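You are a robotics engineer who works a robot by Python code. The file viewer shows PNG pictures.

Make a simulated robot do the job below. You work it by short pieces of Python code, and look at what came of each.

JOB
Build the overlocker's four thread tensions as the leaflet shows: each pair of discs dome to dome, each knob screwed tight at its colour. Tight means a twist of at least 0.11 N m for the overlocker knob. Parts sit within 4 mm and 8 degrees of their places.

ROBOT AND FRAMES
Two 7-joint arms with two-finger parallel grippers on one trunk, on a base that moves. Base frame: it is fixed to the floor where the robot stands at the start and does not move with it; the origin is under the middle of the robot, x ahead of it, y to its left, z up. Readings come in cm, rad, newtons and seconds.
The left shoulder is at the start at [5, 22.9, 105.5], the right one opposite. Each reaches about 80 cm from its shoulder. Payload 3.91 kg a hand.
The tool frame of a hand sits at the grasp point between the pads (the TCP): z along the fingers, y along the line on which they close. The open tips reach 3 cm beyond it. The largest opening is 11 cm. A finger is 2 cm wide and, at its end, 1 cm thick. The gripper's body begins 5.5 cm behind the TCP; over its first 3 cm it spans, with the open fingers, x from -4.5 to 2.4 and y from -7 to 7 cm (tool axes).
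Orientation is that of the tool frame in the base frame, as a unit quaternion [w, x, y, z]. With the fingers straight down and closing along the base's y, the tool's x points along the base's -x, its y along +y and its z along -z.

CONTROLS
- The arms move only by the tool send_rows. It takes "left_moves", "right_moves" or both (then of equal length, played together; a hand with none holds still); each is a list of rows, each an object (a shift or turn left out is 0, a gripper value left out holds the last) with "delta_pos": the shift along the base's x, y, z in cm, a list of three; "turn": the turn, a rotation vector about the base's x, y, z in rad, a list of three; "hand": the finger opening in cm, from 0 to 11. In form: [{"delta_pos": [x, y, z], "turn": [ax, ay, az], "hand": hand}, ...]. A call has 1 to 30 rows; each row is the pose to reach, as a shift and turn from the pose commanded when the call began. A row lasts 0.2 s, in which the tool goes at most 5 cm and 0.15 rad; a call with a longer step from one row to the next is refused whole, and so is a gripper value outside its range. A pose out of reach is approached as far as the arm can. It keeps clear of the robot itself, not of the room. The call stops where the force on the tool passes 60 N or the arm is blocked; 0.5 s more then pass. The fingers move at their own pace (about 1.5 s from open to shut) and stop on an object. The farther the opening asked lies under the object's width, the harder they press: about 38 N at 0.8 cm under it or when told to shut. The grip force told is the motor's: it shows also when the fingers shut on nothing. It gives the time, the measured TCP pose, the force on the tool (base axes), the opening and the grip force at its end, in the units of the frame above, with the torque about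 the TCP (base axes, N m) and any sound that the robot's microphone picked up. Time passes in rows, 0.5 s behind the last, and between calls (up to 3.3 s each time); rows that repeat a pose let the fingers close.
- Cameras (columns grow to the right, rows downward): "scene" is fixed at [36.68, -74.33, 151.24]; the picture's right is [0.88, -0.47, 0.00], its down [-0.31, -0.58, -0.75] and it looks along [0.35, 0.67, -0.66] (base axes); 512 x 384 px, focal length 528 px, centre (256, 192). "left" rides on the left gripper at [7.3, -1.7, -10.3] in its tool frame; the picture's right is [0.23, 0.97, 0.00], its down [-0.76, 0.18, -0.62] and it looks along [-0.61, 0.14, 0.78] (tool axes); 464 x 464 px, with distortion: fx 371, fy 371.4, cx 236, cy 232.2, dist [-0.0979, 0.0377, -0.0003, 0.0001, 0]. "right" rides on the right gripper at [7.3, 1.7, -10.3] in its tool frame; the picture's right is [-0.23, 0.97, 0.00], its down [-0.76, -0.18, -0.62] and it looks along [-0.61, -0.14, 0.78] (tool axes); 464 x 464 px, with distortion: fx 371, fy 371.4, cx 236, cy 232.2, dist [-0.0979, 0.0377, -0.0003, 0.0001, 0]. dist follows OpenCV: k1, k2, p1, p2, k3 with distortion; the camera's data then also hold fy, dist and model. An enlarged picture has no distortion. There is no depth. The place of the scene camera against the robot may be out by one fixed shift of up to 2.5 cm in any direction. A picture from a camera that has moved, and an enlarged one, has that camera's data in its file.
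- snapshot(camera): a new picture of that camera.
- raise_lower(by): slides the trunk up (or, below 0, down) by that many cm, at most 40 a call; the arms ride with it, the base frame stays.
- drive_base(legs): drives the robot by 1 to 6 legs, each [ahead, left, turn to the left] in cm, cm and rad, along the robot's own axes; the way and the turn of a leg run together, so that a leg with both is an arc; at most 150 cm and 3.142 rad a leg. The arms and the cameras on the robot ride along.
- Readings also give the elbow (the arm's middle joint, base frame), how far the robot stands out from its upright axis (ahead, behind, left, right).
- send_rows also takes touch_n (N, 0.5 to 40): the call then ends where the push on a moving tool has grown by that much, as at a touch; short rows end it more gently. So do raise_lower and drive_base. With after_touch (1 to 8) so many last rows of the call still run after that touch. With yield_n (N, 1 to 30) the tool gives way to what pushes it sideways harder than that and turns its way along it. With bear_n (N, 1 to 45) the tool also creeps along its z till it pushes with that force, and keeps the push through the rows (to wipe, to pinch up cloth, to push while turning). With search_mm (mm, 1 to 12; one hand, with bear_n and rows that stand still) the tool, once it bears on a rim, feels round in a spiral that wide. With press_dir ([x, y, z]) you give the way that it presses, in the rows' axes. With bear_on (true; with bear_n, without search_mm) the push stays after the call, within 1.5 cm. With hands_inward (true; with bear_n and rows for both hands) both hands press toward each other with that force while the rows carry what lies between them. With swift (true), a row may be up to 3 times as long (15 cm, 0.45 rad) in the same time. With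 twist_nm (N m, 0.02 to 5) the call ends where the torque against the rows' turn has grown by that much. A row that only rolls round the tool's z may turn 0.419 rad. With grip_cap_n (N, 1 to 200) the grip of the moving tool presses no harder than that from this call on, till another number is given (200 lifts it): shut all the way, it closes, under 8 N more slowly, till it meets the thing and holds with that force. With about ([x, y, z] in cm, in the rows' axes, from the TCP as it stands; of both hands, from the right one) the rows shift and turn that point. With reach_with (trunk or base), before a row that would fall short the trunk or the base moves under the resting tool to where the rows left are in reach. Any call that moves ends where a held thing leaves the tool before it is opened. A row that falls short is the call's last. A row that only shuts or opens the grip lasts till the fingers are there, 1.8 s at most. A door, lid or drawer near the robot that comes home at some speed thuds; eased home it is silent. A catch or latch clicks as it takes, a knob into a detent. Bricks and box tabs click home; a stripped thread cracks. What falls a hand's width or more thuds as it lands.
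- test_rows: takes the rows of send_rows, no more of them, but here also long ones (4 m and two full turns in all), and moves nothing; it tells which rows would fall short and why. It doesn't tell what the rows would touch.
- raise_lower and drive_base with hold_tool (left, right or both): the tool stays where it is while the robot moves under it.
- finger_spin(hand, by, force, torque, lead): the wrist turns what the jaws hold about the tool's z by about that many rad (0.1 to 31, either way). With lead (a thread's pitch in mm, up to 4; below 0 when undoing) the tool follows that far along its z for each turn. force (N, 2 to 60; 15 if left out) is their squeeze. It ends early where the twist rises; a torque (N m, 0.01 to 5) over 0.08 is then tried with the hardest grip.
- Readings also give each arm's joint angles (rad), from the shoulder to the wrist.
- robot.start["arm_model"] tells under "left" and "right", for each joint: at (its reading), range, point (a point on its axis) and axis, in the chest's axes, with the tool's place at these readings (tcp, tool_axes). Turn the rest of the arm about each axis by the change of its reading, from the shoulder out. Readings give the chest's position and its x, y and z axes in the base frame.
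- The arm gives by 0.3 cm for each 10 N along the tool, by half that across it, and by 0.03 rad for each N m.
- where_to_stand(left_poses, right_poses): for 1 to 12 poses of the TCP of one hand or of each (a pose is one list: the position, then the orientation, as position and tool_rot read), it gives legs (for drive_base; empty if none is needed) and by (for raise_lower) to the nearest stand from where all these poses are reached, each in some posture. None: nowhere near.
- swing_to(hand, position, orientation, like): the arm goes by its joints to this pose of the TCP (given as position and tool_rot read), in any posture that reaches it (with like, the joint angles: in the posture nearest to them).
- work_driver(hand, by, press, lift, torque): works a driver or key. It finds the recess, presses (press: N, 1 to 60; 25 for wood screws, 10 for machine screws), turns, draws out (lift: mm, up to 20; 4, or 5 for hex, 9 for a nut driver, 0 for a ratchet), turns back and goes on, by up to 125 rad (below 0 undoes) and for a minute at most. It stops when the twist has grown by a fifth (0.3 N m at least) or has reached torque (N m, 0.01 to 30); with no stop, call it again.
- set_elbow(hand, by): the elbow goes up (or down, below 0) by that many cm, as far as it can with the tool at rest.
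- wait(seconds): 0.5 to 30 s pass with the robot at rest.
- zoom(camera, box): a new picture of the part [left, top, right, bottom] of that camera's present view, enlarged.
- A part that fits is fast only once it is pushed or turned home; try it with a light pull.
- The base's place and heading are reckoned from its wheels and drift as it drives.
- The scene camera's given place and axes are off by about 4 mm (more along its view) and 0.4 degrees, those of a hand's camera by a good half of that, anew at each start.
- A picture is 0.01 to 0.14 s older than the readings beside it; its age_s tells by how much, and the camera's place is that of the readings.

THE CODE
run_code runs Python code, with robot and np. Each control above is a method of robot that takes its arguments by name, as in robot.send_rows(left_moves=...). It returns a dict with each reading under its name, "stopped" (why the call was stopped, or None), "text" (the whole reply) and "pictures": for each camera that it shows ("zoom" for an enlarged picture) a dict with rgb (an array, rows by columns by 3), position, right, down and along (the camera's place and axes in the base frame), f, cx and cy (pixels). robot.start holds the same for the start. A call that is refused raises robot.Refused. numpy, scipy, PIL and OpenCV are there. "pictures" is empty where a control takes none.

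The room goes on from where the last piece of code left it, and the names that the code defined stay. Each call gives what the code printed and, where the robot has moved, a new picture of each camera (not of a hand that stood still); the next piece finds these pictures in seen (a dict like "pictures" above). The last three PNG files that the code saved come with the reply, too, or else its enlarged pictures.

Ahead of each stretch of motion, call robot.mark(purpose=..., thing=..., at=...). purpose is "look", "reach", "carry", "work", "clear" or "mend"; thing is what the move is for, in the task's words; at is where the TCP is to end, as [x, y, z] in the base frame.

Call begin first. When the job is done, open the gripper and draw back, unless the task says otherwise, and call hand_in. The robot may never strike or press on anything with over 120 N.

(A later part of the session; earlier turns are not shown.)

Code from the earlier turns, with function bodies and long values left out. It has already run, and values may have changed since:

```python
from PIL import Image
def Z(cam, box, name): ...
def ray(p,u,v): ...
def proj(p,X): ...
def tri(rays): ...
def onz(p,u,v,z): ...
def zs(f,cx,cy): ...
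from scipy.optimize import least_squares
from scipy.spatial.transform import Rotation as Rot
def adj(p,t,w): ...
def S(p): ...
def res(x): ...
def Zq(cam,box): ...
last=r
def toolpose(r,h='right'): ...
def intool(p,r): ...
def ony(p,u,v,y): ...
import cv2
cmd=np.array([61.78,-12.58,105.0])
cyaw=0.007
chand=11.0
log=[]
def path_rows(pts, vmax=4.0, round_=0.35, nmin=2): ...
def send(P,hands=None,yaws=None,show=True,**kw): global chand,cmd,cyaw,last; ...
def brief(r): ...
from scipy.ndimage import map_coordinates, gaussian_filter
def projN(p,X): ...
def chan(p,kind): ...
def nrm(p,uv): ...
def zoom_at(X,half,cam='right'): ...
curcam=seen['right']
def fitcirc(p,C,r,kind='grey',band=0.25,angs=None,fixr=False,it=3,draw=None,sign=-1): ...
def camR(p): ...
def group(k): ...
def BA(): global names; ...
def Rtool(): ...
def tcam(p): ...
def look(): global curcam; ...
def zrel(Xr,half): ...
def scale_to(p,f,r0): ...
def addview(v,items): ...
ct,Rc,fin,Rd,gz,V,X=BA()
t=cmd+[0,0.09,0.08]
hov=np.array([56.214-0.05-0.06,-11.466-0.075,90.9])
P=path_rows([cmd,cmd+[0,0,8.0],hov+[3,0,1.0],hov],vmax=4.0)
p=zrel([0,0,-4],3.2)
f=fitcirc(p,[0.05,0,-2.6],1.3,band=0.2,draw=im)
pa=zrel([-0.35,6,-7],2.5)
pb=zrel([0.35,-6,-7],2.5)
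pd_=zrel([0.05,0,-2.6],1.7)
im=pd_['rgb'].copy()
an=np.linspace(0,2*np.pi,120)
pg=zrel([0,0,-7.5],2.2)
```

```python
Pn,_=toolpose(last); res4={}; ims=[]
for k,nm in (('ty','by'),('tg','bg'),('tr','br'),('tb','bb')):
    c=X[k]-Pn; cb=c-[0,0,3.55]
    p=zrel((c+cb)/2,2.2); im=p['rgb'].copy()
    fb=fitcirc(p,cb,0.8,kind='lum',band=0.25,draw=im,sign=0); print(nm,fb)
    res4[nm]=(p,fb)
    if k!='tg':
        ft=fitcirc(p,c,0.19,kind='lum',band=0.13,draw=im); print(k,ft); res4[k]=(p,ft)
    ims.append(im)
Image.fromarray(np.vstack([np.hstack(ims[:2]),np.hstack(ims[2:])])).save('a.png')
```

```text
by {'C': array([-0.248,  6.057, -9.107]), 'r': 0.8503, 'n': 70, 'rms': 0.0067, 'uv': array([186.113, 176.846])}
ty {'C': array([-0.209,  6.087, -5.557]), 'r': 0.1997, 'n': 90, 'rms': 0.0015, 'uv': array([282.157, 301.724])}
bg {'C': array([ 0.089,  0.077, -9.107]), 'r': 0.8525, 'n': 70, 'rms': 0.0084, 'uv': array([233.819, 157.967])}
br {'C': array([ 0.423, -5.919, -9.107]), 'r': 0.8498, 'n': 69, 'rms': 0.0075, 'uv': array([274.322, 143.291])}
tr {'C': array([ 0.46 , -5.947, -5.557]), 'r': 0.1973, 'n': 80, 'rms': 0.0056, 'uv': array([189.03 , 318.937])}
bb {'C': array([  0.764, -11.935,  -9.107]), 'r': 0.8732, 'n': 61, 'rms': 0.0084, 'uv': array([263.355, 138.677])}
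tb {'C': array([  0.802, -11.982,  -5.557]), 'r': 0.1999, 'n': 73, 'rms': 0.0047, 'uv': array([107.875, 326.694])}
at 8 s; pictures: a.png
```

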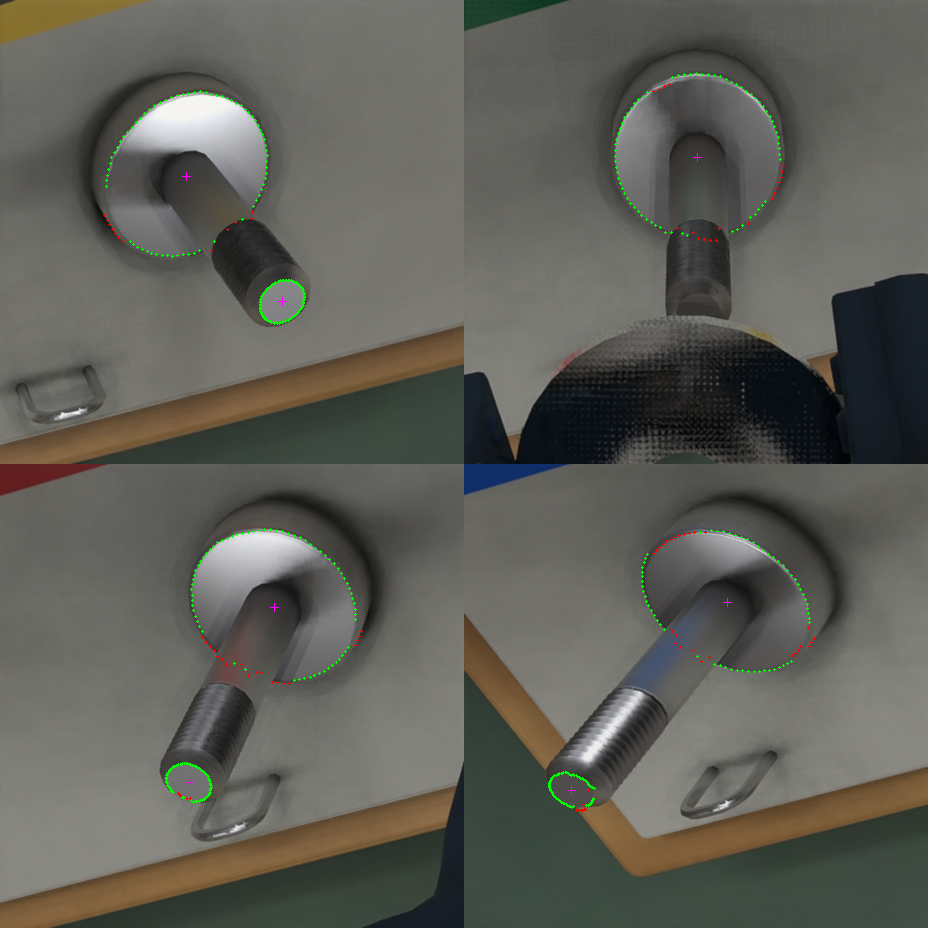

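```python
PY={'y':6.0,'g':0.0,'r':-6.0,'b':-12.0}
def Rz(a): return np.array([[np.cos(a),-np.sin(a),0],[np.sin(a),np.cos(a),0],[0,0,1]])
psi=0.0555
p=tcam(Zq('right',[0,0,464,464]))
pl=tcam(Zq('right',[165,25,285,145])); Image.fromarray(pl['rgb']).save('a.png')
O=np.array([0.087,0.078,-5.47])
for u,v in [(174,74),(265,47),(271,70),(181,97)]:
    q=tcam(curcam); x=(u-236)/371;y=(v-232.2)/371.4; k=1
    for _ in range(5):
        r2_=(x/k)**2+(y/k)**2;k=1-0.0979*r2_+0.0377*r2_**2
    print(Rz(-psi)@(onz(q,236+371*x/k,232.2+371*y/k,-9.75)-O))
```

```text
[-3.022 -2.448 -4.28 ]
[-3.004  2.434 -4.28 ]
[-1.821  2.474 -4.28 ]
[-1.774 -2.525 -4.28 ]
at 8 s; pictures: a.png
```

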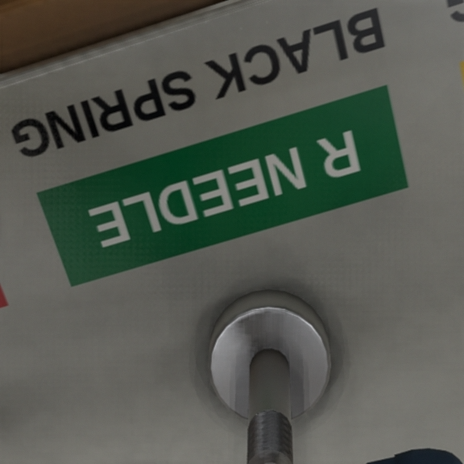

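```python
MOD=dict(x0=-3.01,x1=-1.80,y0=-2.47,y1=2.47,zp=-4.28,zb=-3.63,rb=0.85,rt=0.2)
HUE={'y':np.array([0.9,0.7,0.1]),'g':np.array([0.1,0.55,0.3]),'r':np.array([0.8,0.12,0.15]),'b':np.array([0.15,0.35,0.85])}
def feats(M,k,use):
    # list of (kind, points, outward normals) in the block frame
    out=[];Y=PY[k]
    if 'L' in use:
        t=np.linspace(0.04,0.96,30);s_=np.linspace(0.12,0.88,10)
        pts=[[M['x0'],Y+M['y0']+a*(M['y1']-M['y0']),M['zp']] for a in t]+[[M['x1'],Y+M['y0']+a*(M['y1']-M['y0']),M['zp']] for a in t]+[[M['x0']+a*(M['x1']-M['x0']),Y+M['y0'],M['zp']] for a in s_]+[[M['x0']+a*(M['x1']-M['x0']),Y+M['y1'],M['zp']] for a in s_]
        out.append(('L',np.array(pts),np.array([[-1,0,0]]*30+[[1,0,0]]*30+[[0,-1,0]]*10+[[0,1,0]]*10,float)))
    a=np.linspace(0,2*np.pi,36,endpoint=False);e=np.c_[np.cos(a),np.sin(a),0*a]
    if 'T' in use: out.append(('T',np.array([0,Y,0])+M['rt']*e,e))
    if 'B' in use: out.append(('B',np.array([0,Y,M['zb']])+M['rb']*e,e))
    return out
def grab(O,psi,keys='ygrb'):
    pics={}
    q=tcam(curcam)
    for k in keys:
        c=O+Rz(psi)@np.array([-1.3,PY[k],-3.0]); d=c-q['position']
        if abs(d@q['right']/(d@q['along']))>0.85: continue
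        p=zrel(c,3.3); a=p['rgb'].astype(float)
        p['sat']=gaussian_filter((a.max(2)-a.min(2)),0.8); p['lum']=chan(p,'lum'); pics[k]=p
    return pics
def pose_pts(x,pts): return x[:3]+(Rot.from_rotvec([x[3],x[4],0]).as_matrix()@Rz(x[5])@pts.T).T
def edges(pics,x,M,use,band):
    meas=[]
    for k,p in pics.items():
        for fi,(kind,pts,nr) in enumerate(feats(M,k,use)):
            b=band if kind=='L' else min(band,0.1)
            ts=np.linspace(-b,b,41)
            for j in range(len(pts)):
                uv=projN(p,pose_pts(x,pts[j]+ts[:,None]*nr[j]))-0.5
                if uv.min()<1 or uv.max()>461: continue
                if kind=='L':
                    g=-np.gradient(map_coordinates(p['sat'],[uv[:,1],uv[:,0]],order=1))
                else:
                    g=np.abs(np.gradient(map_coordinates(p['lum'],[uv[:,1],uv[:,0]],order=1)))
                i=np.argmax(g)
                if i<2 or i>38 or g[i]<=1e-4: continue
                w=np.clip(g[max(0,i-6):i+7]-0.5*g[i],0,None); ti=(w*ts[max(0,i-6):i+7]).sum()/w.sum()
                if kind=='L':
                    io=projN(p,pose_pts(x,np.array([pts[j]+(ti-0.06)*nr[j],pts[j]+(ti+0.06)*nr[j]])))
                    if io.min()<0 or io.max()>463: continue
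                    ci=p['rgb'][int(io[0,1]),int(io[0,0])].astype(float);co=p['rgb'][int(io[1,1]),int(io[1,0])].astype(float)
                    if ci@HUE[k]/np.linalg.norm(ci)/np.linalg.norm(HUE[k])<0.96 or (co.max()-co.min())/(co.max()+1)>0.25 or co.mean()<45: continue
                meas.append((k,fi,j,projN(p,pose_pts(x,(pts[j]+ti*nr[j])[None]))[0]))
    return meas
def eres(pics,meas,x,M,use):
    out=[]
    for k,p in pics.items():
        for fi,(kind,pts,nr) in enumerate(feats(M,k,use)):
            m=[q for q in meas if q[0]==k and q[1]==fi]
            if not m: continue
            j=[q[2] for q in m]; uv=np.array([q[3] for q in m])
            a=projN(p,pose_pts(x,pts[j])); t=projN(p,pose_pts(x,pts[j]+0.01*np.cross([0,0,1],nr[j])))-a
            n=np.c_[t[:,1],-t[:,0]]/np.linalg.norm(t,axis=1)[:,None]
            out.append(((a-uv)*n).sum(1)/(0.7 if kind=='L' else 1.0))
    return np.concatenate(out)
def locate(O,psi0,use='LT',free=(),pics=None,save=None,band=0.3,verbose=True):
    global MOD
    if pics is None: pics=grab(O,psi0)
    x=np.r_[O,0,0,psi0]; M=dict(MOD)
    for it,(b,us) in enumerate([(band,'L'),(0.12,use),(0.06,use)]):
        meas=edges(pics,x,M,us,b); fr=[f for f in free] if it>0 else []
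        def f(z):
            m=dict(M); m.update(zip(fr,z[6:]))
            return np.r_[eres(pics,meas,z[:6],m,us),z[3:5]/0.002,(z[5]-psi0)/0.01]
        s=least_squares(f,np.r_[x,[M[q] for q in fr]],loss='cauchy',f_scale=1.0); x=s.x[:6]; M.update(zip(fr,s.x[6:]))
    good=np.abs(s.fun)<2
    if verbose: print('block',x,'inl',good.sum(),'/',len(good),'rms %.2f'%np.sqrt(np.mean(s.fun[good]**2)),{q:round(M[q],3) for q in free})
    if save:
        ims=[]
        for k,p in pics.items():
            im=p['rgb'].copy()
            for kind,pts,nr in feats(M,k,use):
                for q in projN(p,pose_pts(x,pts)): cv2.circle(im,(int(q[0]),int(q[1])),1,(255,0,255),-1)
            ims.append(im)
        Image.fromarray(np.hstack(ims)).save(save)
    return x,M,pics
x4,M4,pics4=locate(O,psi,use='LTB',free=('x0','x1','y0','y1','zp','zb'),save='a.png')
```

```text
block [ 0.093  0.081 -5.486 -0.002  0.001  0.055] inl 352 / 387 rms 0.51 {'x0': np.float64(-3.026), 'x1': np.float64(-2.142), 'y0': np.float64(-2.513), 'y1': np.float64(2.497), 'zp': np.float64(-4.304), 'zb': np.float64(-3.638)}
at 8 s; pictures: a.png
```

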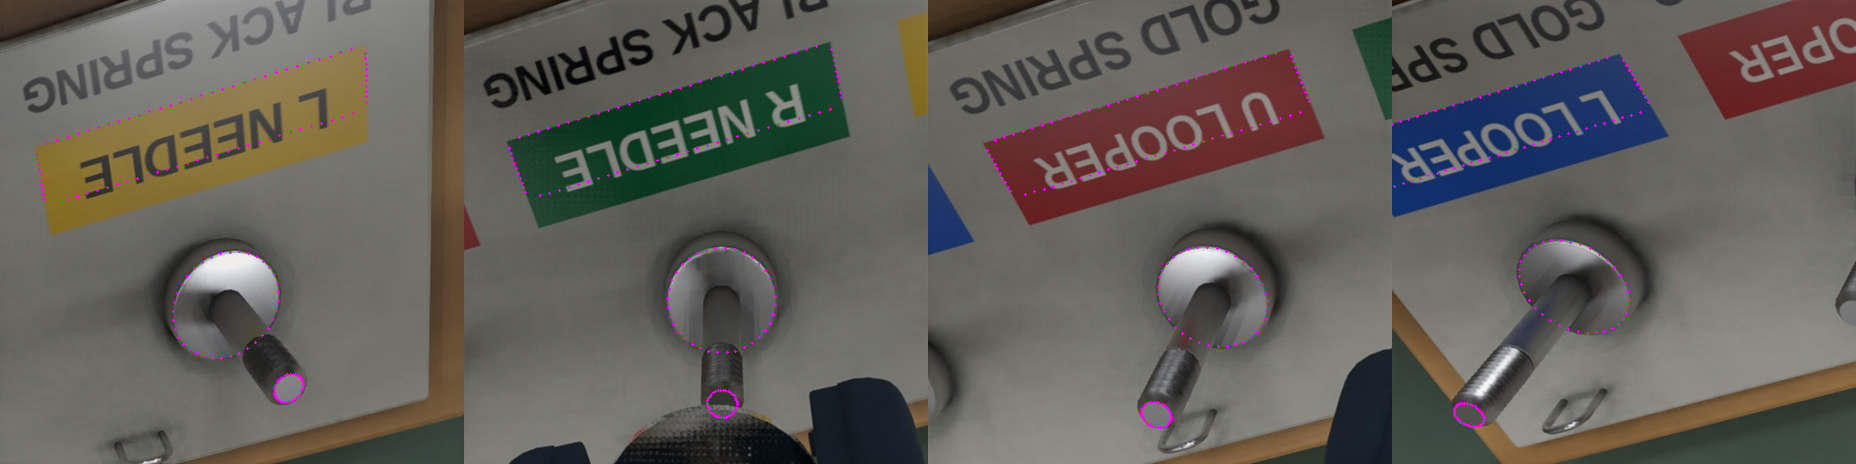

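```python
def edges(pics,x,M,use,band):
    meas=[]
    for k,p in pics.items():
        for fi,(kind,pts,nr) in enumerate(feats(M,k,use)):
            b=band if kind=='L' else min(band,0.1)
            ts=np.linspace(-b,b,41)
            for j in range(len(pts)):
                uv=projN(p,pose_pts(x,pts[j]+ts[:,None]*nr[j]))-0.5
                if uv.min()<1 or uv.max()>461: continue
                if kind=='L':
                    g=-np.gradient(map_coordinates(p['sat'],[uv[:,1],uv[:,0]],order=1))
                    if g.max()<=1e-3: continue
                    pk=[i for i in range(1,40) if g[i]>=g[i-1] and g[i]>=g[i+1] and g[i]>0.5*g.max()]
                    if not pk: continue
                    i=pk[-1]
                else:
                    g=np.abs(np.gradient(map_coordinates(p['lum'],[uv[:,1],uv[:,0]],order=1))); i=np.argmax(g)
                if i<2 or i>38 or g[i]<=1e-4: continue
                w=np.clip(g[max(0,i-6):i+7]-0.5*g[i],0,None); ti=(w*ts[max(0,i-6):i+7]).sum()/w.sum()
                if kind=='L':
                    io=projN(p,pose_pts(x,np.array([pts[j]+(ti+d)*nr[j] for d in (-0.06,-0.15,0.06,0.15)])))
                    if io.min()<0 or io.max()>463: continue
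                    c=[p['rgb'][int(q[1]),int(q[0])].astype(float) for q in io]
                    if any(ci@HUE[k]/(np.linalg.norm(ci)+1e-6)/np.linalg.norm(HUE[k])<0.95 for ci in c[:2]) or any((co.max()-co.min())/(co.max()+1)>0.25 or co.mean()<35 for co in c[2:]): continue
                meas.append((k,fi,j,projN(p,pose_pts(x,(pts[j]+ti*nr[j])[None]))[0]))
    return meas
MOD.update(x0=-3.026,x1=-1.75,y0=-2.51,y1=2.5,zp=-4.3,zb=-3.638)
x4,M4,pics4=locate(x4[:3],x4[5],use='LTB',free=('x0','x1','y0','y1','zp','zb'),save='a.png',pics=pics4,band=0.15)
```

```text
block [-0.813  0.012 -5.152  0.006 -0.223  0.055] inl 363 / 470 rms 0.76 {'x0': np.float64(-3.095), 'x1': np.float64(-1.79), 'y0': np.float64(-2.472), 'y1': np.float64(2.539), 'zp': np.float64(-4.226), 'zb': np.float64(-3.679)}
at 8 s; pictures: a.png
```

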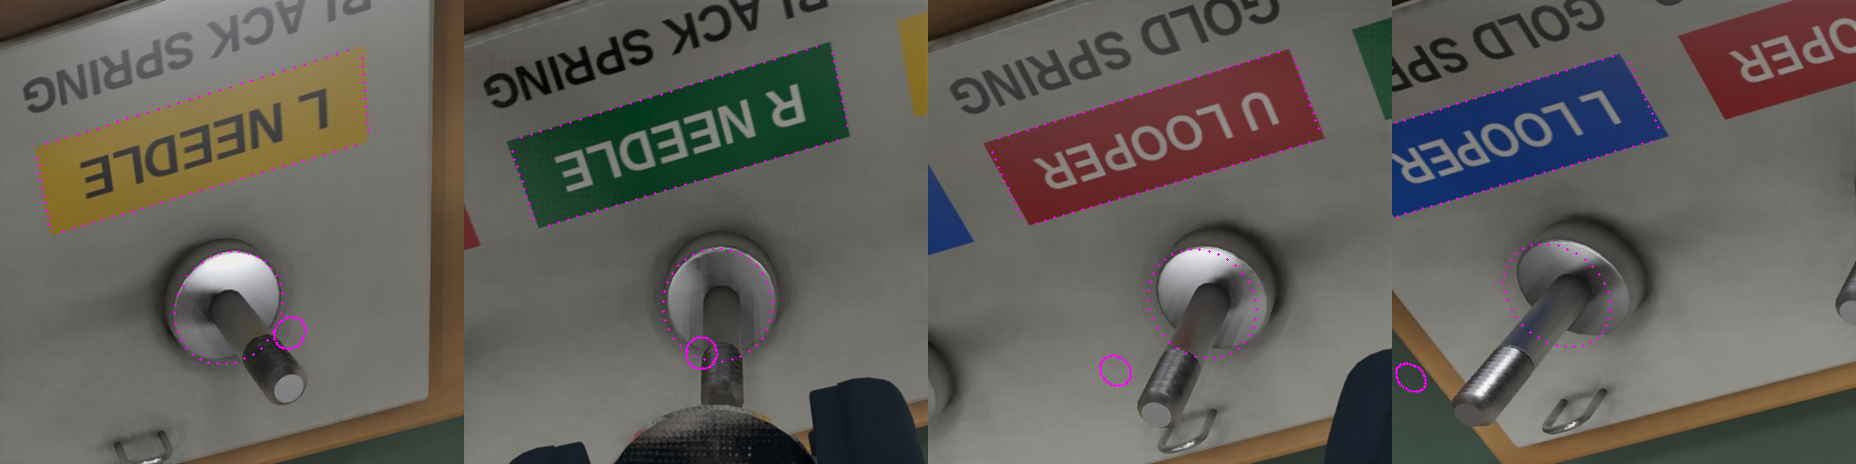

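```python
def rob(e,c=1.0): return np.sign(e)*c*np.sqrt(np.log1p((e/c)**2))
def locate(O,psi0,use='LT',free=(),pics=None,save=None,band=0.3,verbose=True):
    if pics is None: pics=grab(O,psi0)
    x=np.r_[O,0,0,psi0]; M=dict(MOD)
    for it,(b,us) in enumerate([(band,'L'),(0.12,use),(0.07,use)]):
        meas=edges(pics,x,M,us,b); fr=[f for f in free] if it>0 else []
        def f(z):
            m=dict(M); m.update(zip(fr,z[6:]))
            return np.r_[rob(eres(pics,meas,z[:6],m,us),3.0 if it==0 else 1.0)*0.4,z[3:5]/(0.0003 if it==0 else 0.002),(z[5]-psi0)/0.01]
        s=least_squares(f,np.r_[x,[M[q] for q in fr]]); x=s.x[:6]; M.update(zip(fr,s.x[6:]))
    e=eres(pics,meas,x,M,us); good=np.abs(e)<2
    if verbose: print('block',x,'inl',good.sum(),'/',len(good),'rms %.2f'%np.sqrt(np.mean(e[good]**2)),{q:round(float(M[q]),3) for q in free})
    if save:
        ims=[]
        for k,p in pics.items():
            im=p['rgb'].copy()
            for kind,pts,nr in feats(M,k,use):
                for q in projN(p,pose_pts(x,pts)): cv2.circle(im,(int(q[0]),int(q[1])),1,(255,0,255),-1)
            ims.append(im)
        Image.fromarray(np.hstack(ims)).save(save)
    return x,M,pics
MOD.update(x1=-1.82)
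x4,M4,pics4=locate(np.array([0.093,0.081,-5.486]),0.055,use='LTB',free=('x0','x1','y0','y1','zp','zb'),save='a.png',pics=pics4,band=0.15)
```

```text
block [ 0.091  0.078 -5.481 -0.001  0.     0.055] inl 307 / 346 rms 0.53 {'x0': -3.587, 'x1': -27.832, 'y0': -3.754, 'y1': 9.585, 'zp': -1.67, 'zb': -3.64}
at 8 s; pictures: a.png
```

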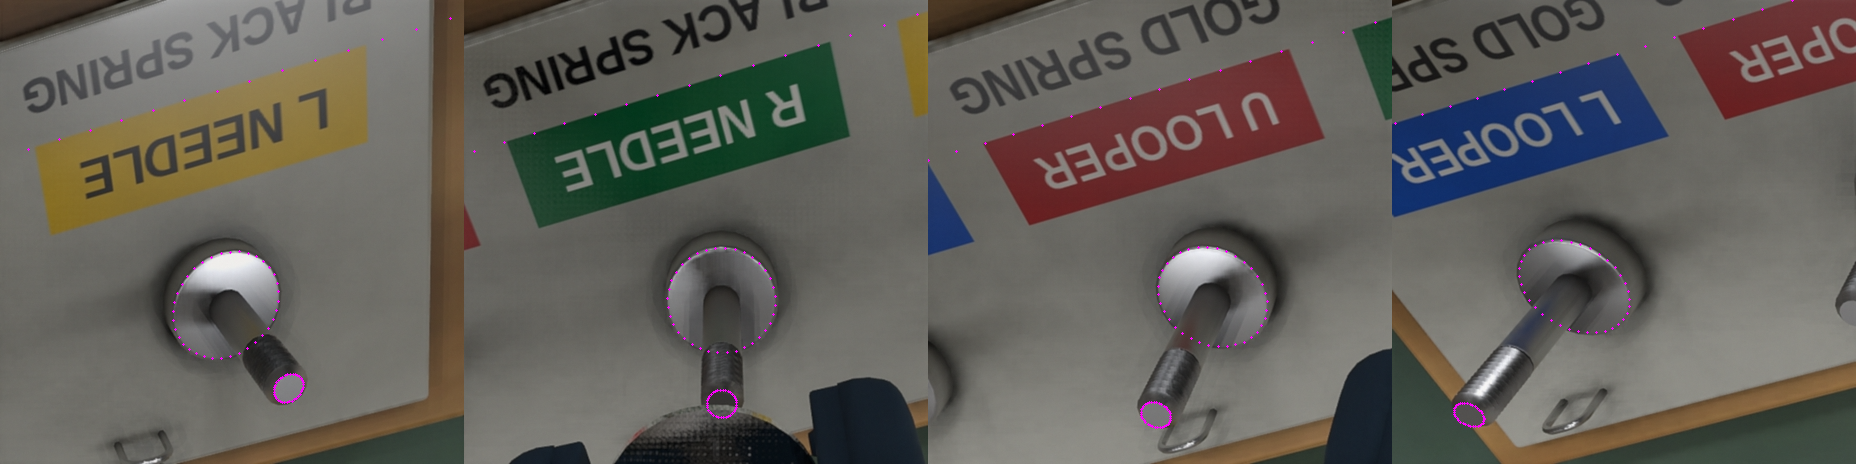

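```python
O=np.array([0.091,0.078,-5.481])
for u,v in [(37,193),(387,85),(408,187),(72,286)]: print(Rz(-0.055)@(onz(pl,u,v,O[2]-4.3)-O))
m=edges(pics4,np.r_[O,0,0,0.055],MOD,'L',0.15)
for k in 'ygrb':
    js=np.array([q[2] for q in m if q[0]==k]); print(k,[(int(((js>=a)&(js<b)).sum())) for a,b in ((0,30),(30,60),(60,70),(70,80))])
```

```text
[-3.028 -2.512 -4.3  ]
[-3.03   2.491 -4.3  ]
[-1.693  2.485 -4.3  ]
[-1.693 -2.504 -4.3  ]
y [25, 30, 10, 10]
g [30, 30, 10, 10]
r [0, 21, 9, 6]
b [24, 16, 0, 10]
at 8 s; pictures: none, as the robot has not moved
```

```python
def ishue(c,k):
    a=c-c.mean(); h=HUE[k]-HUE[k].mean()
    return a@h/(np.linalg.norm(a)+1e-6)/np.linalg.norm(h)>0.85 and (c.max()-c.min())/(c.max()+1)>0.28 and c.max()>45
def edges(pics,x,M,use,band):
    meas=[]
    for k,p in pics.items():
        for fi,(kind,pts,nr) in enumerate(feats(M,k,use)):
            b=band if kind=='L' else min(band,0.1)
            ts=np.linspace(-b,b,41)
            for j in range(len(pts)):
                uv=projN(p,pose_pts(x,pts[j]+ts[:,None]*nr[j]))-0.5
                if uv.min()<1 or uv.max()>461: continue
                if kind=='L':
                    g=-np.gradient(map_coordinates(p['sat'],[uv[:,1],uv[:,0]],order=1))
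                    if g.max()<=1e-3: continue
                    pk=[i for i in range(1,40) if g[i]>=g[i-1] and g[i]>=g[i+1] and g[i]>0.5*g.max()]
                    if not pk: continue
                    i=pk[-1]
                else:
                    g=np.abs(np.gradient(map_coordinates(p['lum'],[uv[:,1],uv[:,0]],order=1))); i=np.argmax(g)
                if i<2 or i>38 or g[i]<=1e-4: continue
                w=np.clip(g[max(0,i-6):i+7]-0.5*g[i],0,None); ti=(w*ts[max(0,i-6):i+7]).sum()/w.sum()
                if kind=='L':
                    io=projN(p,pose_pts(x,np.array([pts[j]+(ti+d)*nr[j] for d in (-0.06,-0.15,0.06,0.15)])))
                    if io.min()<0 or io.max()>463: continue
                    c=[p['rgb'][int(q[1]),int(q[0])].astype(float) for q in io]
                    if not(ishue(c[0],k) and ishue(c[1],k)) or any((co.max()-co.min())/(co.max()+1)>0.25 or co.mean()<35 for co in c[2:]): continue
                meas.append((k,fi,j,projN(p,pose_pts(x,(pts[j]+ti*nr[j])[None]))[0]))
    return meas
MOD.update(x0=-3.028,x1=-1.693,y0=-2.508,y1=2.49)
x4,M4,pics4=locate(O,0.055,use='LTB',free=('x0','x1','y0','y1','zp','zb'),save='a.png',pics=pics4,band=0.15)
```

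```text
block [ 0.092  0.078 -5.482 -0.001  0.     0.055] inl 531 / 571 rms 0.46 {'x0': -3.03, 'x1': -1.686, 'y0': -2.513, 'y1': 2.5, 'zp': -4.302, 'zb': -3.64}
at 8 s; pictures: a.png
```

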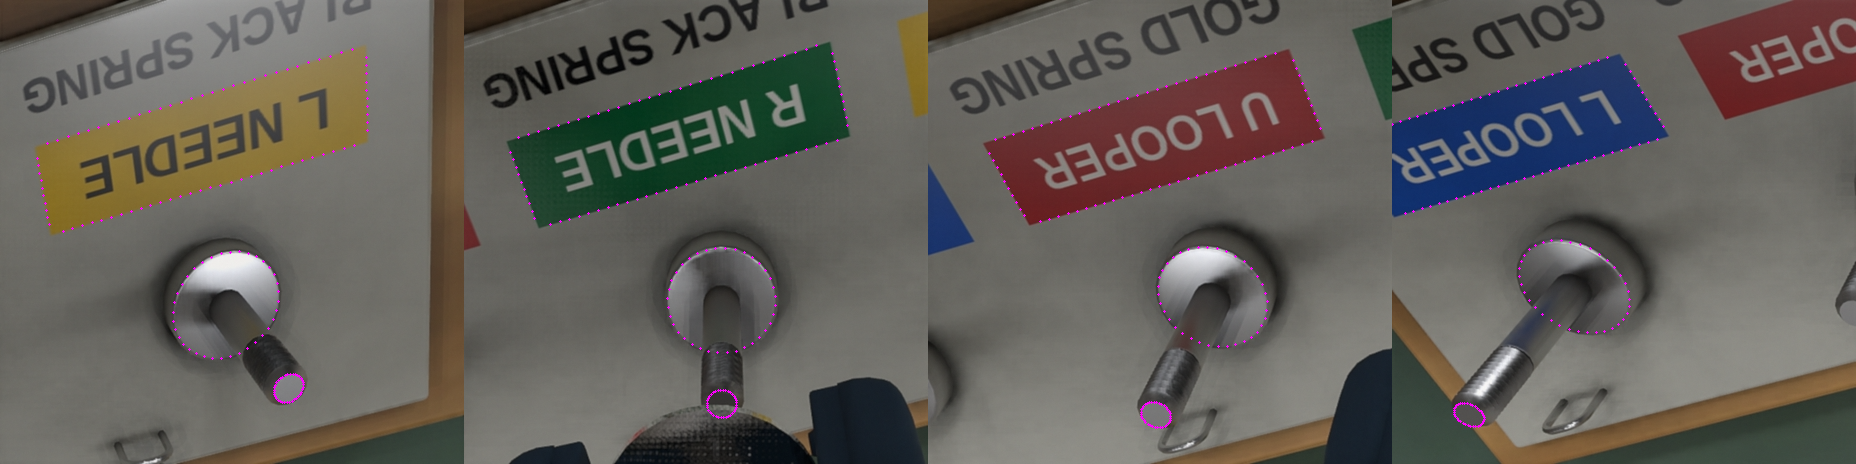

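```python
MOD.update(M4); psi=0.055
Wg=cmd+x4[:3]
def post(k): return Wg+Rz(psi)@np.array([0,PY[k],0])
def check(k,use='LT',save=None,band=0.3):
    global Wg
    look()
    x,_,_=locate(Wg-cmd,psi,use=use,save=save,band=band)
    rel=pose_pts(x,np.array([[0,PY[k],0]]))[0]
    print('post',k,'rel',rel,'moved',cmd+rel-post(k))
    Wg=cmd+rel-Rz(psi)@np.array([0,PY[k],0])
    return rel
def overlay(held,rel=None,name='b.png',half=1.9,circles=((1.303,0),(0.335,0.2))):
    p=zrel(held,half); im=p['rgb'].copy(); an=np.linspace(0,2*np.pi,72)
    for r_,dz in circles:
        for q in projN(p,held+np.c_[r_*np.cos(an),r_*np.sin(an),np.full(72,dz)]): cv2.circle(im,(int(q[0]),int(q[1])),0 if r_<0.5 else 1,(0,255,0),-1)
    if rel is not None:
        for q in projN(p,rel+np.c_[0.2*np.cos(an),0.2*np.sin(an),0*an]): cv2.circle(im,(int(q[0]),int(q[1])),0,(255,0,255),-1)
    Image.fromarray(im).save(name); return p
held=np.array([0.053,-0.006,-2.58])
t=post('g')-held+[0,0,0.1+0.3]
r=send(path_rows([cmd,t],vmax=1.5))
rel=check('g',use='LTB'); print('err',rel-held)
overlay(held,rel)
```

```text
t 9.5 cmd [ 56.143 -11.457  88.398] pos [ 56.31 -11.55  88.49] zax [ 0.004  0.    -1.   ] yaw 0.008 F [0.0, 0.1, 1.2] T [-0.03, -0.01, 0.0] w 2.54 gf 13.5
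  > right joints allow a turn about the tool's z of: [4.712, -1.222]
block [-0.053  0.073 -2.944 -0.    -0.001  0.055] inl 454 / 522 rms 0.51 {}
post g rel [-0.053  0.073 -2.944] moved [-0.106  0.079  0.036]
err [-0.106  0.079 -0.364]
at 9 s; pictures: scene, right, b.png
```

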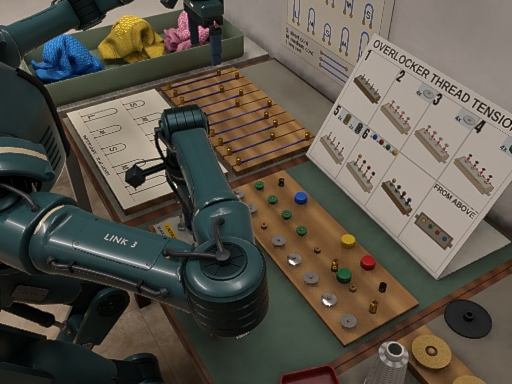

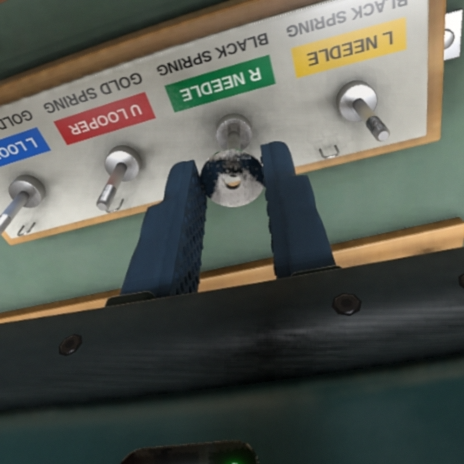

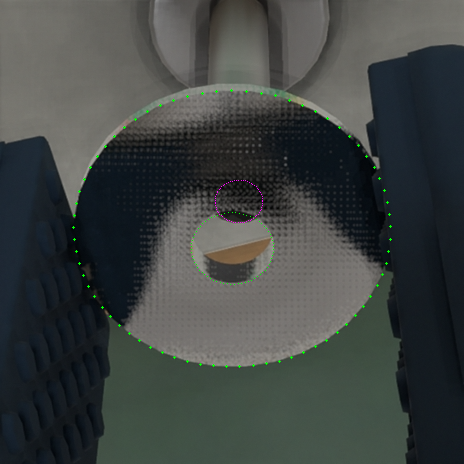

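```python
def insert(rel,held,dz_total,gap,touch=4.0,**kw):
    # lateral correction in the first row, slow over the tip, quicker along the shaft
    c=cmd+np.r_[(rel-held)[:2],0]
    zs_=[max(gap-0.15,0.03)]
    z=zs_[0]
    while z<min(gap+0.45,dz_total): z=min(z+0.2,dz_total); zs_.append(z)
    while z<dz_total-0.35: z=min(z+0.5,dz_total-0.2); zs_.append(z)
    if z<dz_total: zs_.append(dz_total)
    return send([c-[0,0,z] for z in zs_],touch_n=touch,**kw)
r=insert(rel,held,3.85,0.26)
look()
x,_,_=locate(Wg-cmd,psi,use='LT')
overlay(held,x[:3]+[0,0,0])
```

```text
STOPPED stopped in row 5 (right hand): the force on the tool changed by as much as was asked; the commanded pose now lies on the row's line, as far along as the tool got
t 10.9 cmd [ 56.1  -11.32  88.06] pos [ 56.1  -11.32  88.06] zax [ 0.004  0.    -1.   ] yaw 0.008 F [0.5, -1.3, 0.5] T [-0.04, -0.01, 0.01] w 2.54 gf 13.4
  > right joints allow a turn about the tool's z of: [4.712, -1.222]
  > stopped in row 5 (right hand): the force on the tool changed by as much as was asked; the commanded pose now lies on the row's line, as far along as the tool got
block [ 0.042 -0.078 -2.57  -0.001 -0.001  0.054] inl 360 / 381 rms 0.50 {}
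at 11 s; pictures: scene, right, b.png
```

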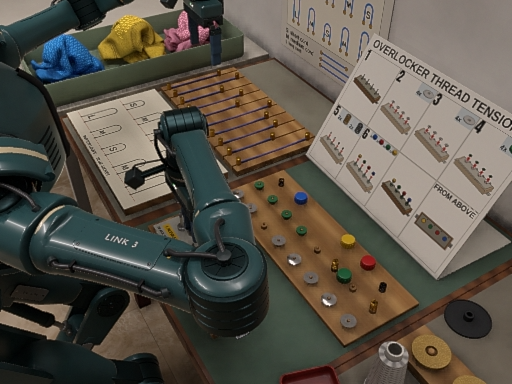

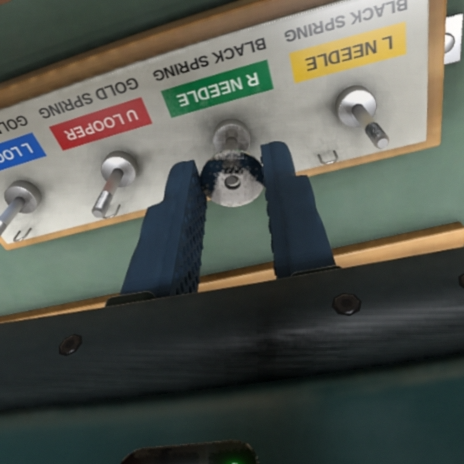

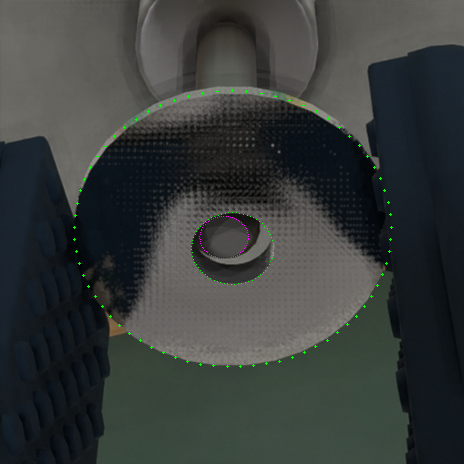

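```python
cmd=np.array([56.037,-11.378,88.398-0.374])
def send(P,hands=None,yaws=None,show=True,**kw):
    global cmd,cyaw,chand,last
    rows=[]
    for i,p in enumerate(P):
        row={'delta_pos':[float(x) for x in np.array(p)-cmd]}
        if yaws is not None: row['turn']=[0,0,float(yaws[i]-cyaw)]
        if hands is not None and hands[i] is not None: row['hand']=float(hands[i]); chand=hands[i]
        rows.append(row)
    r=robot.send_rows(right_moves=rows,**kw)
    last=r
    if r['stopped']:
        print('STOPPED',r['stopped'][:90]); m=np.array(r['right_position'],float)
        Q=np.vstack([cmd,P]); best=None
        for a,b in zip(Q[:-1],Q[1:]):
            t=np.clip((m-a)@(b-a)/max((b-a)@(b-a),1e-9),0,1); c=a+t*(b-a)
            if best is None or np.linalg.norm(c-m)<np.linalg.norm(best-m): best=c
        cmd=best
    else:
        cmd=np.array(P[-1],float)
        if yaws is not None: cyaw=yaws[-1]
    log.append((cmd.copy(),cyaw,r))
    if show: brief(r)
    return r
def brief(r):
    P,R=toolpose(r)
    print('t',r['t'],'cmd',cmd,'pos',P,'zax',R[:,2],'yaw %.3f'%np.arctan2(-R[1,0],-R[0,0]),'F',r['right_contact_force'],'T',r['right_wrist_torque'],'w',r['right_gripper_width'],'gf',r['right_finger_force'])
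    for l in r['text'].split('\n'):
        if not l.startswith(('t:','left_','right_','trunk','robot x','stands','chest','right joints','stopped in')): print('  >',l)
rel=np.array([0.042,-0.062,-2.57])
r=insert(rel,held,3.47,0.0,touch=10)
look()
x,_,_=locate(Wg-cmd,psi,use='LT')
overlay(held,None)
```

```text
t 13.3 cmd [ 56.026 -11.434  84.554] pos [ 56.12 -11.49  84.58] zax [ 0.006  0.    -1.   ] yaw 0.008 F [2.9, 0.2, 0.8] T [-0.01, -0.11, 0.02] w 2.54 gf 13.6
block [ 0.127  0.008  0.921 -0.001  0.     0.055] inl 283 / 295 rms 0.47 {}
at 13 s; pictures: scene, right, b.png
```

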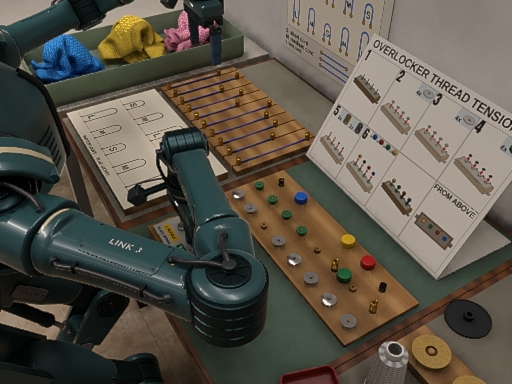

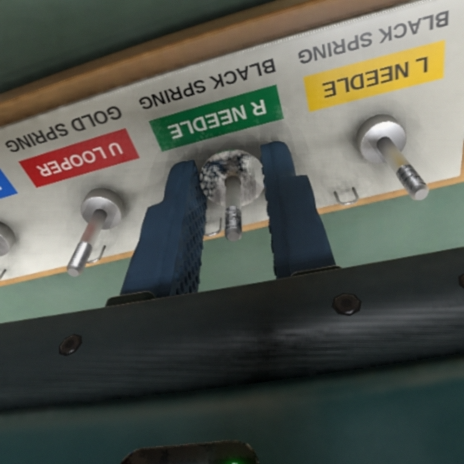

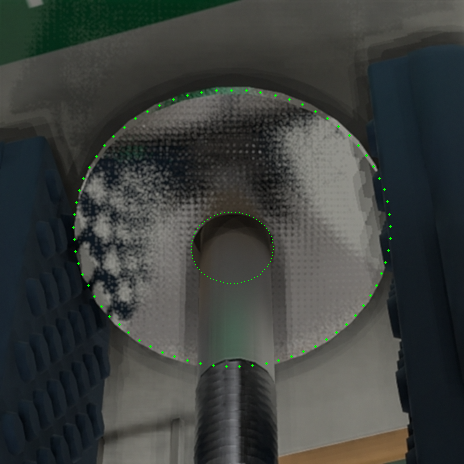

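```python
offB=np.array([0.06,0.075,-0.01])
def release(thing,w=3.5,top=None):
    top=(Wg[2]+3.0+0.8) if top is None else top
    t=np.r_[cmd[:2]+[0.6,0],top]
    robot.mark(purpose='clear',thing=thing,at=[float(a) for a in t])
    P=path_rows([cmd,cmd+[0,0,0.6*(top-cmd[2])],t],vmax=3.0)
    return send(np.vstack([cmd,P]),hands=[w]*(len(P)+1),show=False)
def reach(thing,t,w,yaw=None,h=4.0):
    t=np.array(t,float)
    robot.mark(purpose='reach',thing=thing,at=[float(a) for a in t])
    P=path_rows([cmd,np.r_[t[:2],max(cmd[2],t[2]+h)+0.8],t],vmax=4.0,round_=0.5)
    yaws=None
    if yaw is not None:
        n=len(P); m=max(int(np.ceil(abs(yaw-cyaw)/0.14)),n-3)
        if m>n-2:
            P=path_rows([cmd,np.r_[t[:2],max(cmd[2],t[2]+h)+0.8],t],vmax=4.0,round_=0.5,nmin=m+4); n=len(P)
        yaws=[cyaw+(yaw-cyaw)*min(1,(i+1)/m) for i in range(n)]
    r=send(P,hands=[w]*len(P),yaws=yaws); look(); return r
def seedisc(c,name='a.png',band=0.35):
    p=zrel(c,2.2); im=p['rgb'].copy()
    f=fitcirc(p,c,1.303,band=band,draw=im); c2=scale_to(p,f,1.303); print('disc',c2,f['n'],f['rms'])
    Image.fromarray(im).save(name); return c2
release('disc on the green post')
look(); pz=zrel(post('g')-cmd-[0,0,3],2.5); Image.fromarray(pz['rgb']).save('b.png')
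reach('dome-up disc for the yellow tension',np.r_[X['d0'][:2],X['d0'][2]+2.62]-offB,3.5)
c=seedisc([0,0,-2.62])
```

```text
t 17.3 cmd [70.081 -0.031 82.324] pos [70.09 -0.01 82.31] zax [ 0.  0. -1.] yaw 0.004 F [-0.9, 0.2, 0.3] T [0.02, 0.01, 0.01] w 3.53 gf 0.1
disc [-0.002 -0.027 -2.566] 89 0.004
at 17 s; pictures: scene, right, b.png, a.png
```

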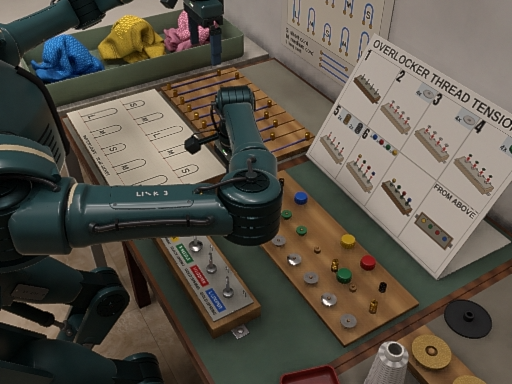

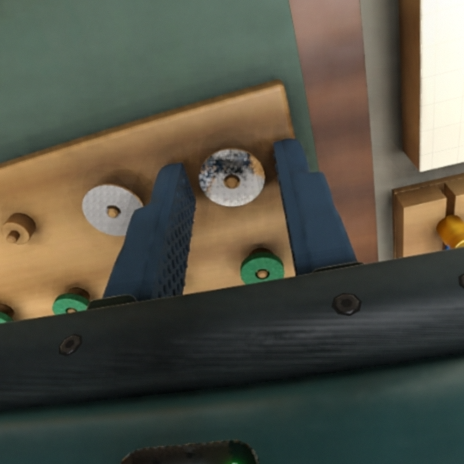

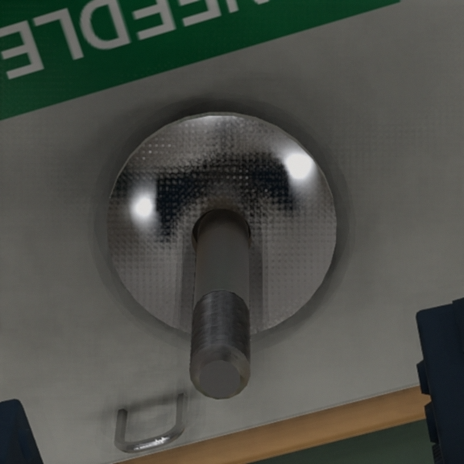

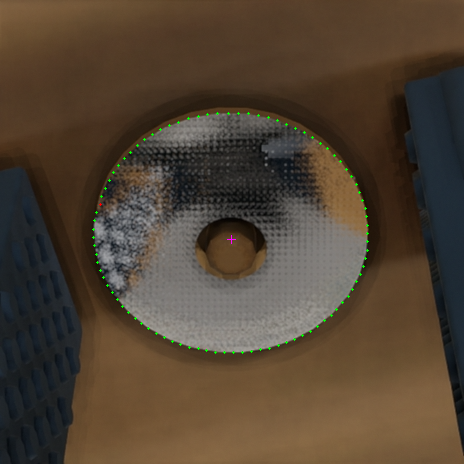

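```python
def grip(c,force=15):
    if abs(c[1])>0.07:
        t=cmd+[0,c[1],0]; r=send([t,t],hands=[None,0],grip_cap_n=force)
    else: r=send([cmd],hands=[0],grip_cap_n=force)
    look(); return r
def carry(thing,k,held,below,gap=0.45,yaw=None,seat=None):
    # below: from the measured circle down to the part's underside
    t=post(k)-held+[0,0,below+gap]
    robot.mark(purpose='carry',thing=thing,at=[float(a) for a in (t-[0,0,gap+(3.0 if seat is None else seat)])])
    top=t[2]+2.6
    pts=[cmd,np.r_[cmd[:2],top],np.r_[t[:2],top],t]
    P=path_rows(pts,vmax=4.0,round_=0.5); yaws=None
    if yaw is not None:
        m=int(np.ceil(abs(yaw-cyaw)/0.14))
        if m>len(P)-5: P=path_rows(pts,vmax=4.0,round_=0.5,nmin=m+5)
        n=len(P); m=n-5
        yaws=[cyaw+(yaw-cyaw)*np.clip((i-2)/m,0,1) for i in range(n)]
    return send(P,yaws=yaws)
grip(c)
held=seedisc([0,0,-2.57],band=0.2)
carry('dome-up disc onto the yellow post','y',held,0.1)
rel=check('y',use='LT'); print('err',rel-held)
overlay(held,rel)
```

```text
t 18.3 cmd [70.081 -0.031 82.324] pos [70.08 -0.   82.33] zax [ 0.002  0.002 -1.   ] yaw 0.004 F [-0.1, 0.2, 0.6] T [-0.01, -0.04, 0.02] w 2.56 gf 14.1
disc [ 0.003 -0.003 -2.587] 65 0.0059
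t 20.5 cmd [55.757 -5.39  88.591] pos [55.5  -5.54 88.68] zax [-0.     0.002 -1.   ] yaw 0.006 F [0.1, 0.2, -0.3] T [0.0, 0.01, 0.0] w 2.56 gf 14.0
Traceback (most recent call last):
  File "code34", line 8, in check
    x,_,_=locate(Wg-cmd,psi,use=use,save=save,band=band)
          ~~~~~~^^^^^^^^^^^^^^^^^^^^^^^^^^^^^^^^^^^^^^^^
  File "code31", line 11, in locate
    s=least_squares(f,np.r_[x,[M[q] for q in fr]]); x=s.x[:6]; M.update(zip(fr,s.x[6:]))
  File "code31", line 10, in f
    return np.r_[rob(eres(pics,meas,z[:6],m,us),3.0 if it==0 else 1.0)*0.4,z[3:5]/(0.0003 if it==0 else 0.002),(z[5]-psi0)/0.01]
                     ~~~~^^^^^^^^^^^^^^^^^^^^^^
  File "code29", line 58, in eres
    return np.concatenate(out)
           ~~~~~~~~~~~~~~^^^^^
ValueError: need at least one array to concatenate
at 20 s; pictures: scene, right, a.png
```

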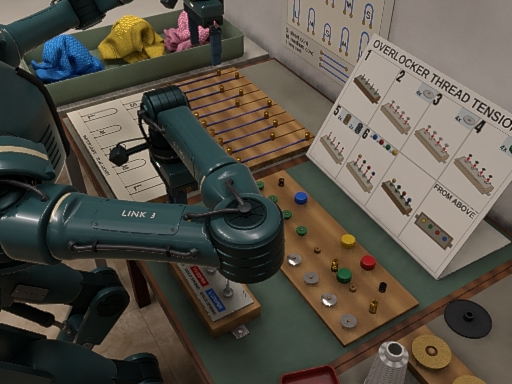

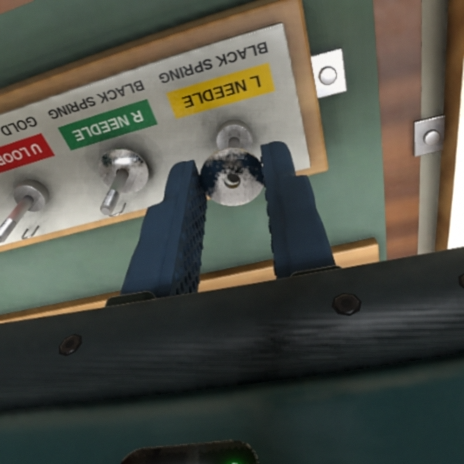

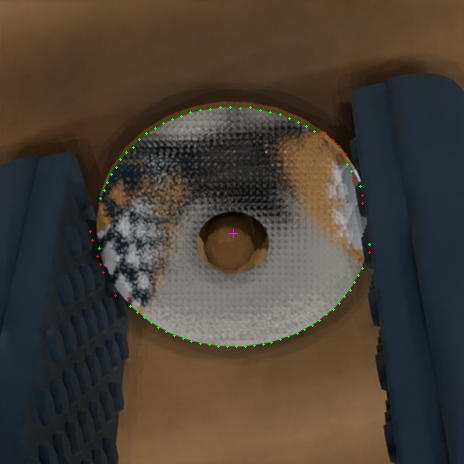

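```python
def coarse(pics,O,psi0,span=0.6):
    masks={}
    for k,p in pics.items():
        a=p['rgb'].astype(float); d=a-a.mean(2,keepdims=True); h=HUE[k]-HUE[k].mean(); h/=np.linalg.norm(h)
        m=((d@h)/(np.linalg.norm(d,axis=2)+1e-6)>0.85)&((a.max(2)-a.min(2))/(a.max(2)+1)>0.28)&(a.max(2)>45)
        masks[k]=gaussian_filter(m.astype(float),3)
    best=(-1e9,None)
    F={k:feats(MOD,k,'L')[0] for k in pics}
    for dx in np.arange(-span,span+0.01,0.06):
        for dy in np.arange(-span,span+0.01,0.06):
            x=np.r_[O+[dx,dy,0],0,0,psi0]; sc_=0
            for k,p in pics.items():
                _,pts,nr=F[k]
                for sg in (-1,1):
                    uv=projN(p,pose_pts(x,pts+sg*0.1*nr)); sc_-=sg*map_coordinates(masks[k],[uv[:,1],uv[:,0]],order=0,mode='nearest').sum()
            if sc_>best[0]: best=(sc_,x[:3])
    return best[1]
def locate(O,psi0,use='LT',free=(),pics=None,save=None,band=0.25,verbose=True):
    if pics is None: pics=grab(O,psi0)
    O=coarse(pics,np.array(O),psi0)
    x=np.r_[O,0,0,psi0]; M=dict(MOD)
    for it,(b,us) in enumerate([(band,'L'),(0.12,'L'),(0.1,use),(0.06,use)]):
        meas=edges(pics,x,M,us,b); x_=x.copy()
        def f(z):
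            e=eres(pics,meas,z,M,us)
            return np.r_[(e/np.sqrt(1+np.abs(e)/3) if it==0 else rob(e,1.0))*0.4,z[3:5]/(0.0003 if it<2 else 0.002),(z[5]-psi0)/0.004,(z[:3]-x_[:3])/0.2]
        x=least_squares(f,x).x
    e=eres(pics,meas,x,M,us); good=np.abs(e)<2
    if verbose: print('block',x,'inl',good.sum(),'/',len(good),'rms %.2f'%np.sqrt(np.mean(e[good]**2)))
    if save:
        ims=[]
        for k,p in pics.items():
            im=p['rgb'].copy()
            for kind,pts,nr in feats(M,k,use):
                for q in projN(p,pose_pts(x,pts)): cv2.circle(im,(int(q[0]),int(q[1])),1,(255,0,255),-1)
            ims.append(im)
        Image.fromarray(np.hstack(ims)).save(save)
    return x,M,pics
rel=check('y',use='LT',save='c.png'); print('err',rel-held)
overlay(held,rel)
```

```text
block [ 0.645 -5.991 -3.161 -0.     0.     0.054] inl 222 / 230 rms 0.41
post y rel [ 0.32  -0.    -3.161] moved [ 0.317  0.003 -0.024]
err [ 0.317  0.003 -0.574]
at 20 s; pictures: c.png, b.png
```

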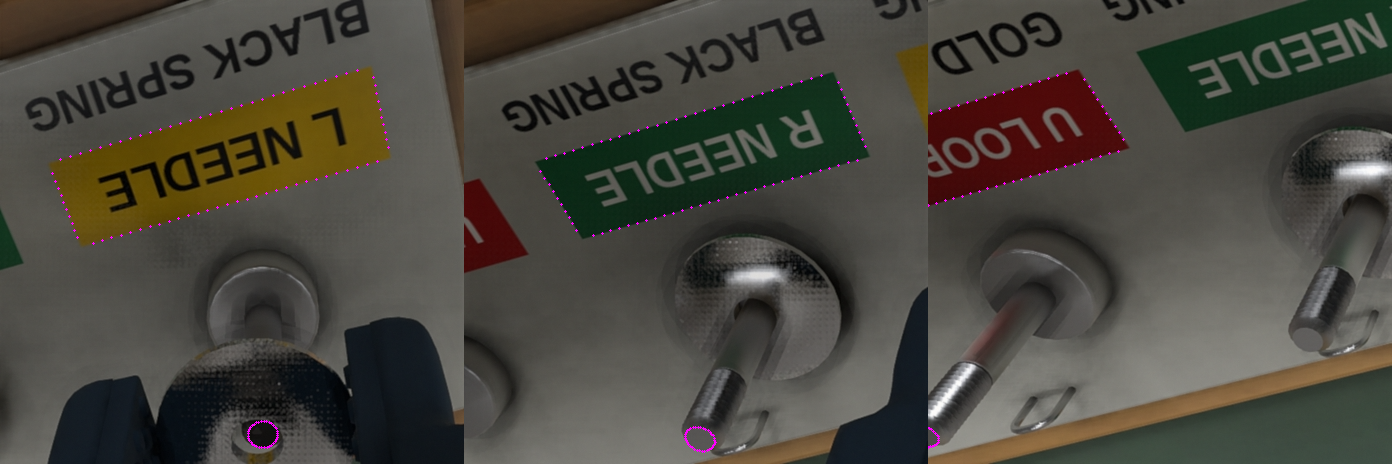

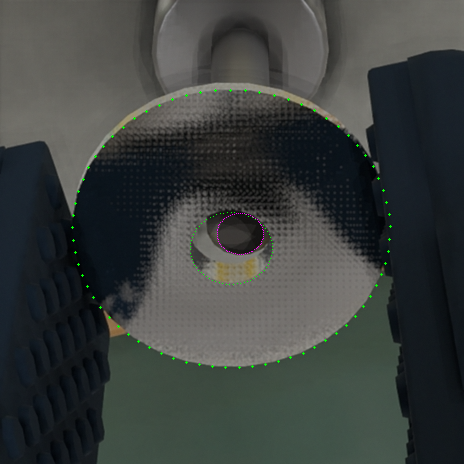

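```python
t=cmd+[0.18,0,-0.25]
r=send([cmd+[0.14,0,-0.1],t])
rel=check('y',use='LT'); print('err',rel-held)
```

```text
t 21.2 cmd [55.937 -5.39  88.341] pos [55.79 -5.36 88.4 ] zax [ 0.002  0.004 -1.   ] yaw 0.006 F [0.4, 0.0, -0.8] T [0.01, -0.01, -0.01] w 2.56 gf 13.8
block [ 0.386 -5.979 -2.964  0.    -0.     0.055] inl 221 / 228 rms 0.40
post y rel [ 0.057  0.012 -2.963] moved [-0.083  0.012 -0.052]
err [ 0.054  0.015 -0.376]
at 21 s; pictures: scene, 159_zoom.png, 160_zoom.png, 161_zoom.png
```

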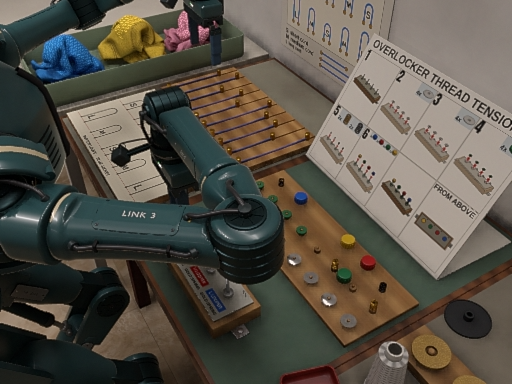

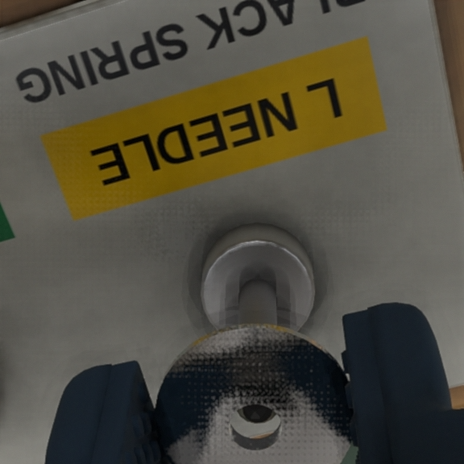

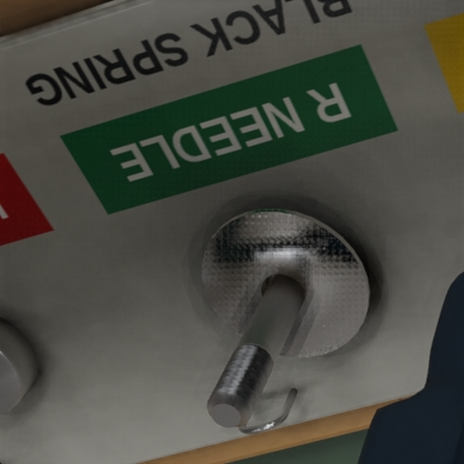

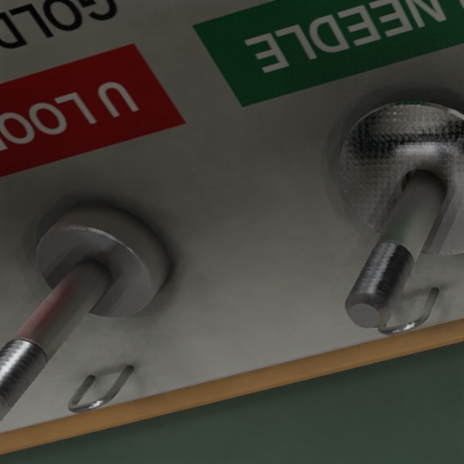

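```python
WT=np.array([56.185,-11.47,85.49])   # block (green tip) in the readings' frame
def true_post(k): return WT+Rz(psi)@np.array([0,PY[k],0])
def errnow(k,rel): return true_post(k)-rel-cmd
r=insert(held+[-0.01,0,0],held,0.376+3.54-0.03,0.276,touch=10)
rel=check('y'); print('track err',errnow('y',rel),'seat gap',held[2]-0.1-(rel[2]-3.64))
overlay(held,None)
```

```text
t 23.7 cmd [55.927 -5.39  84.455] pos [55.87 -5.59 84.55] zax [-0.     0.002 -1.   ] yaw 0.006 F [-0.7, -0.8, 4.6] T [-0.01, 0.03, -0.01] w 2.56 gf 14.3
block [ 0.267 -6.017  0.93   0.     0.     0.055] inl 196 / 209 rms 0.44
post y rel [-0.063 -0.026  0.93 ] moved [-0.13  -0.038  0.007]
track err [-0.009 -0.063  0.104] seat gap 0.022787712270383675
at 24 s; pictures: scene, right, b.png
```

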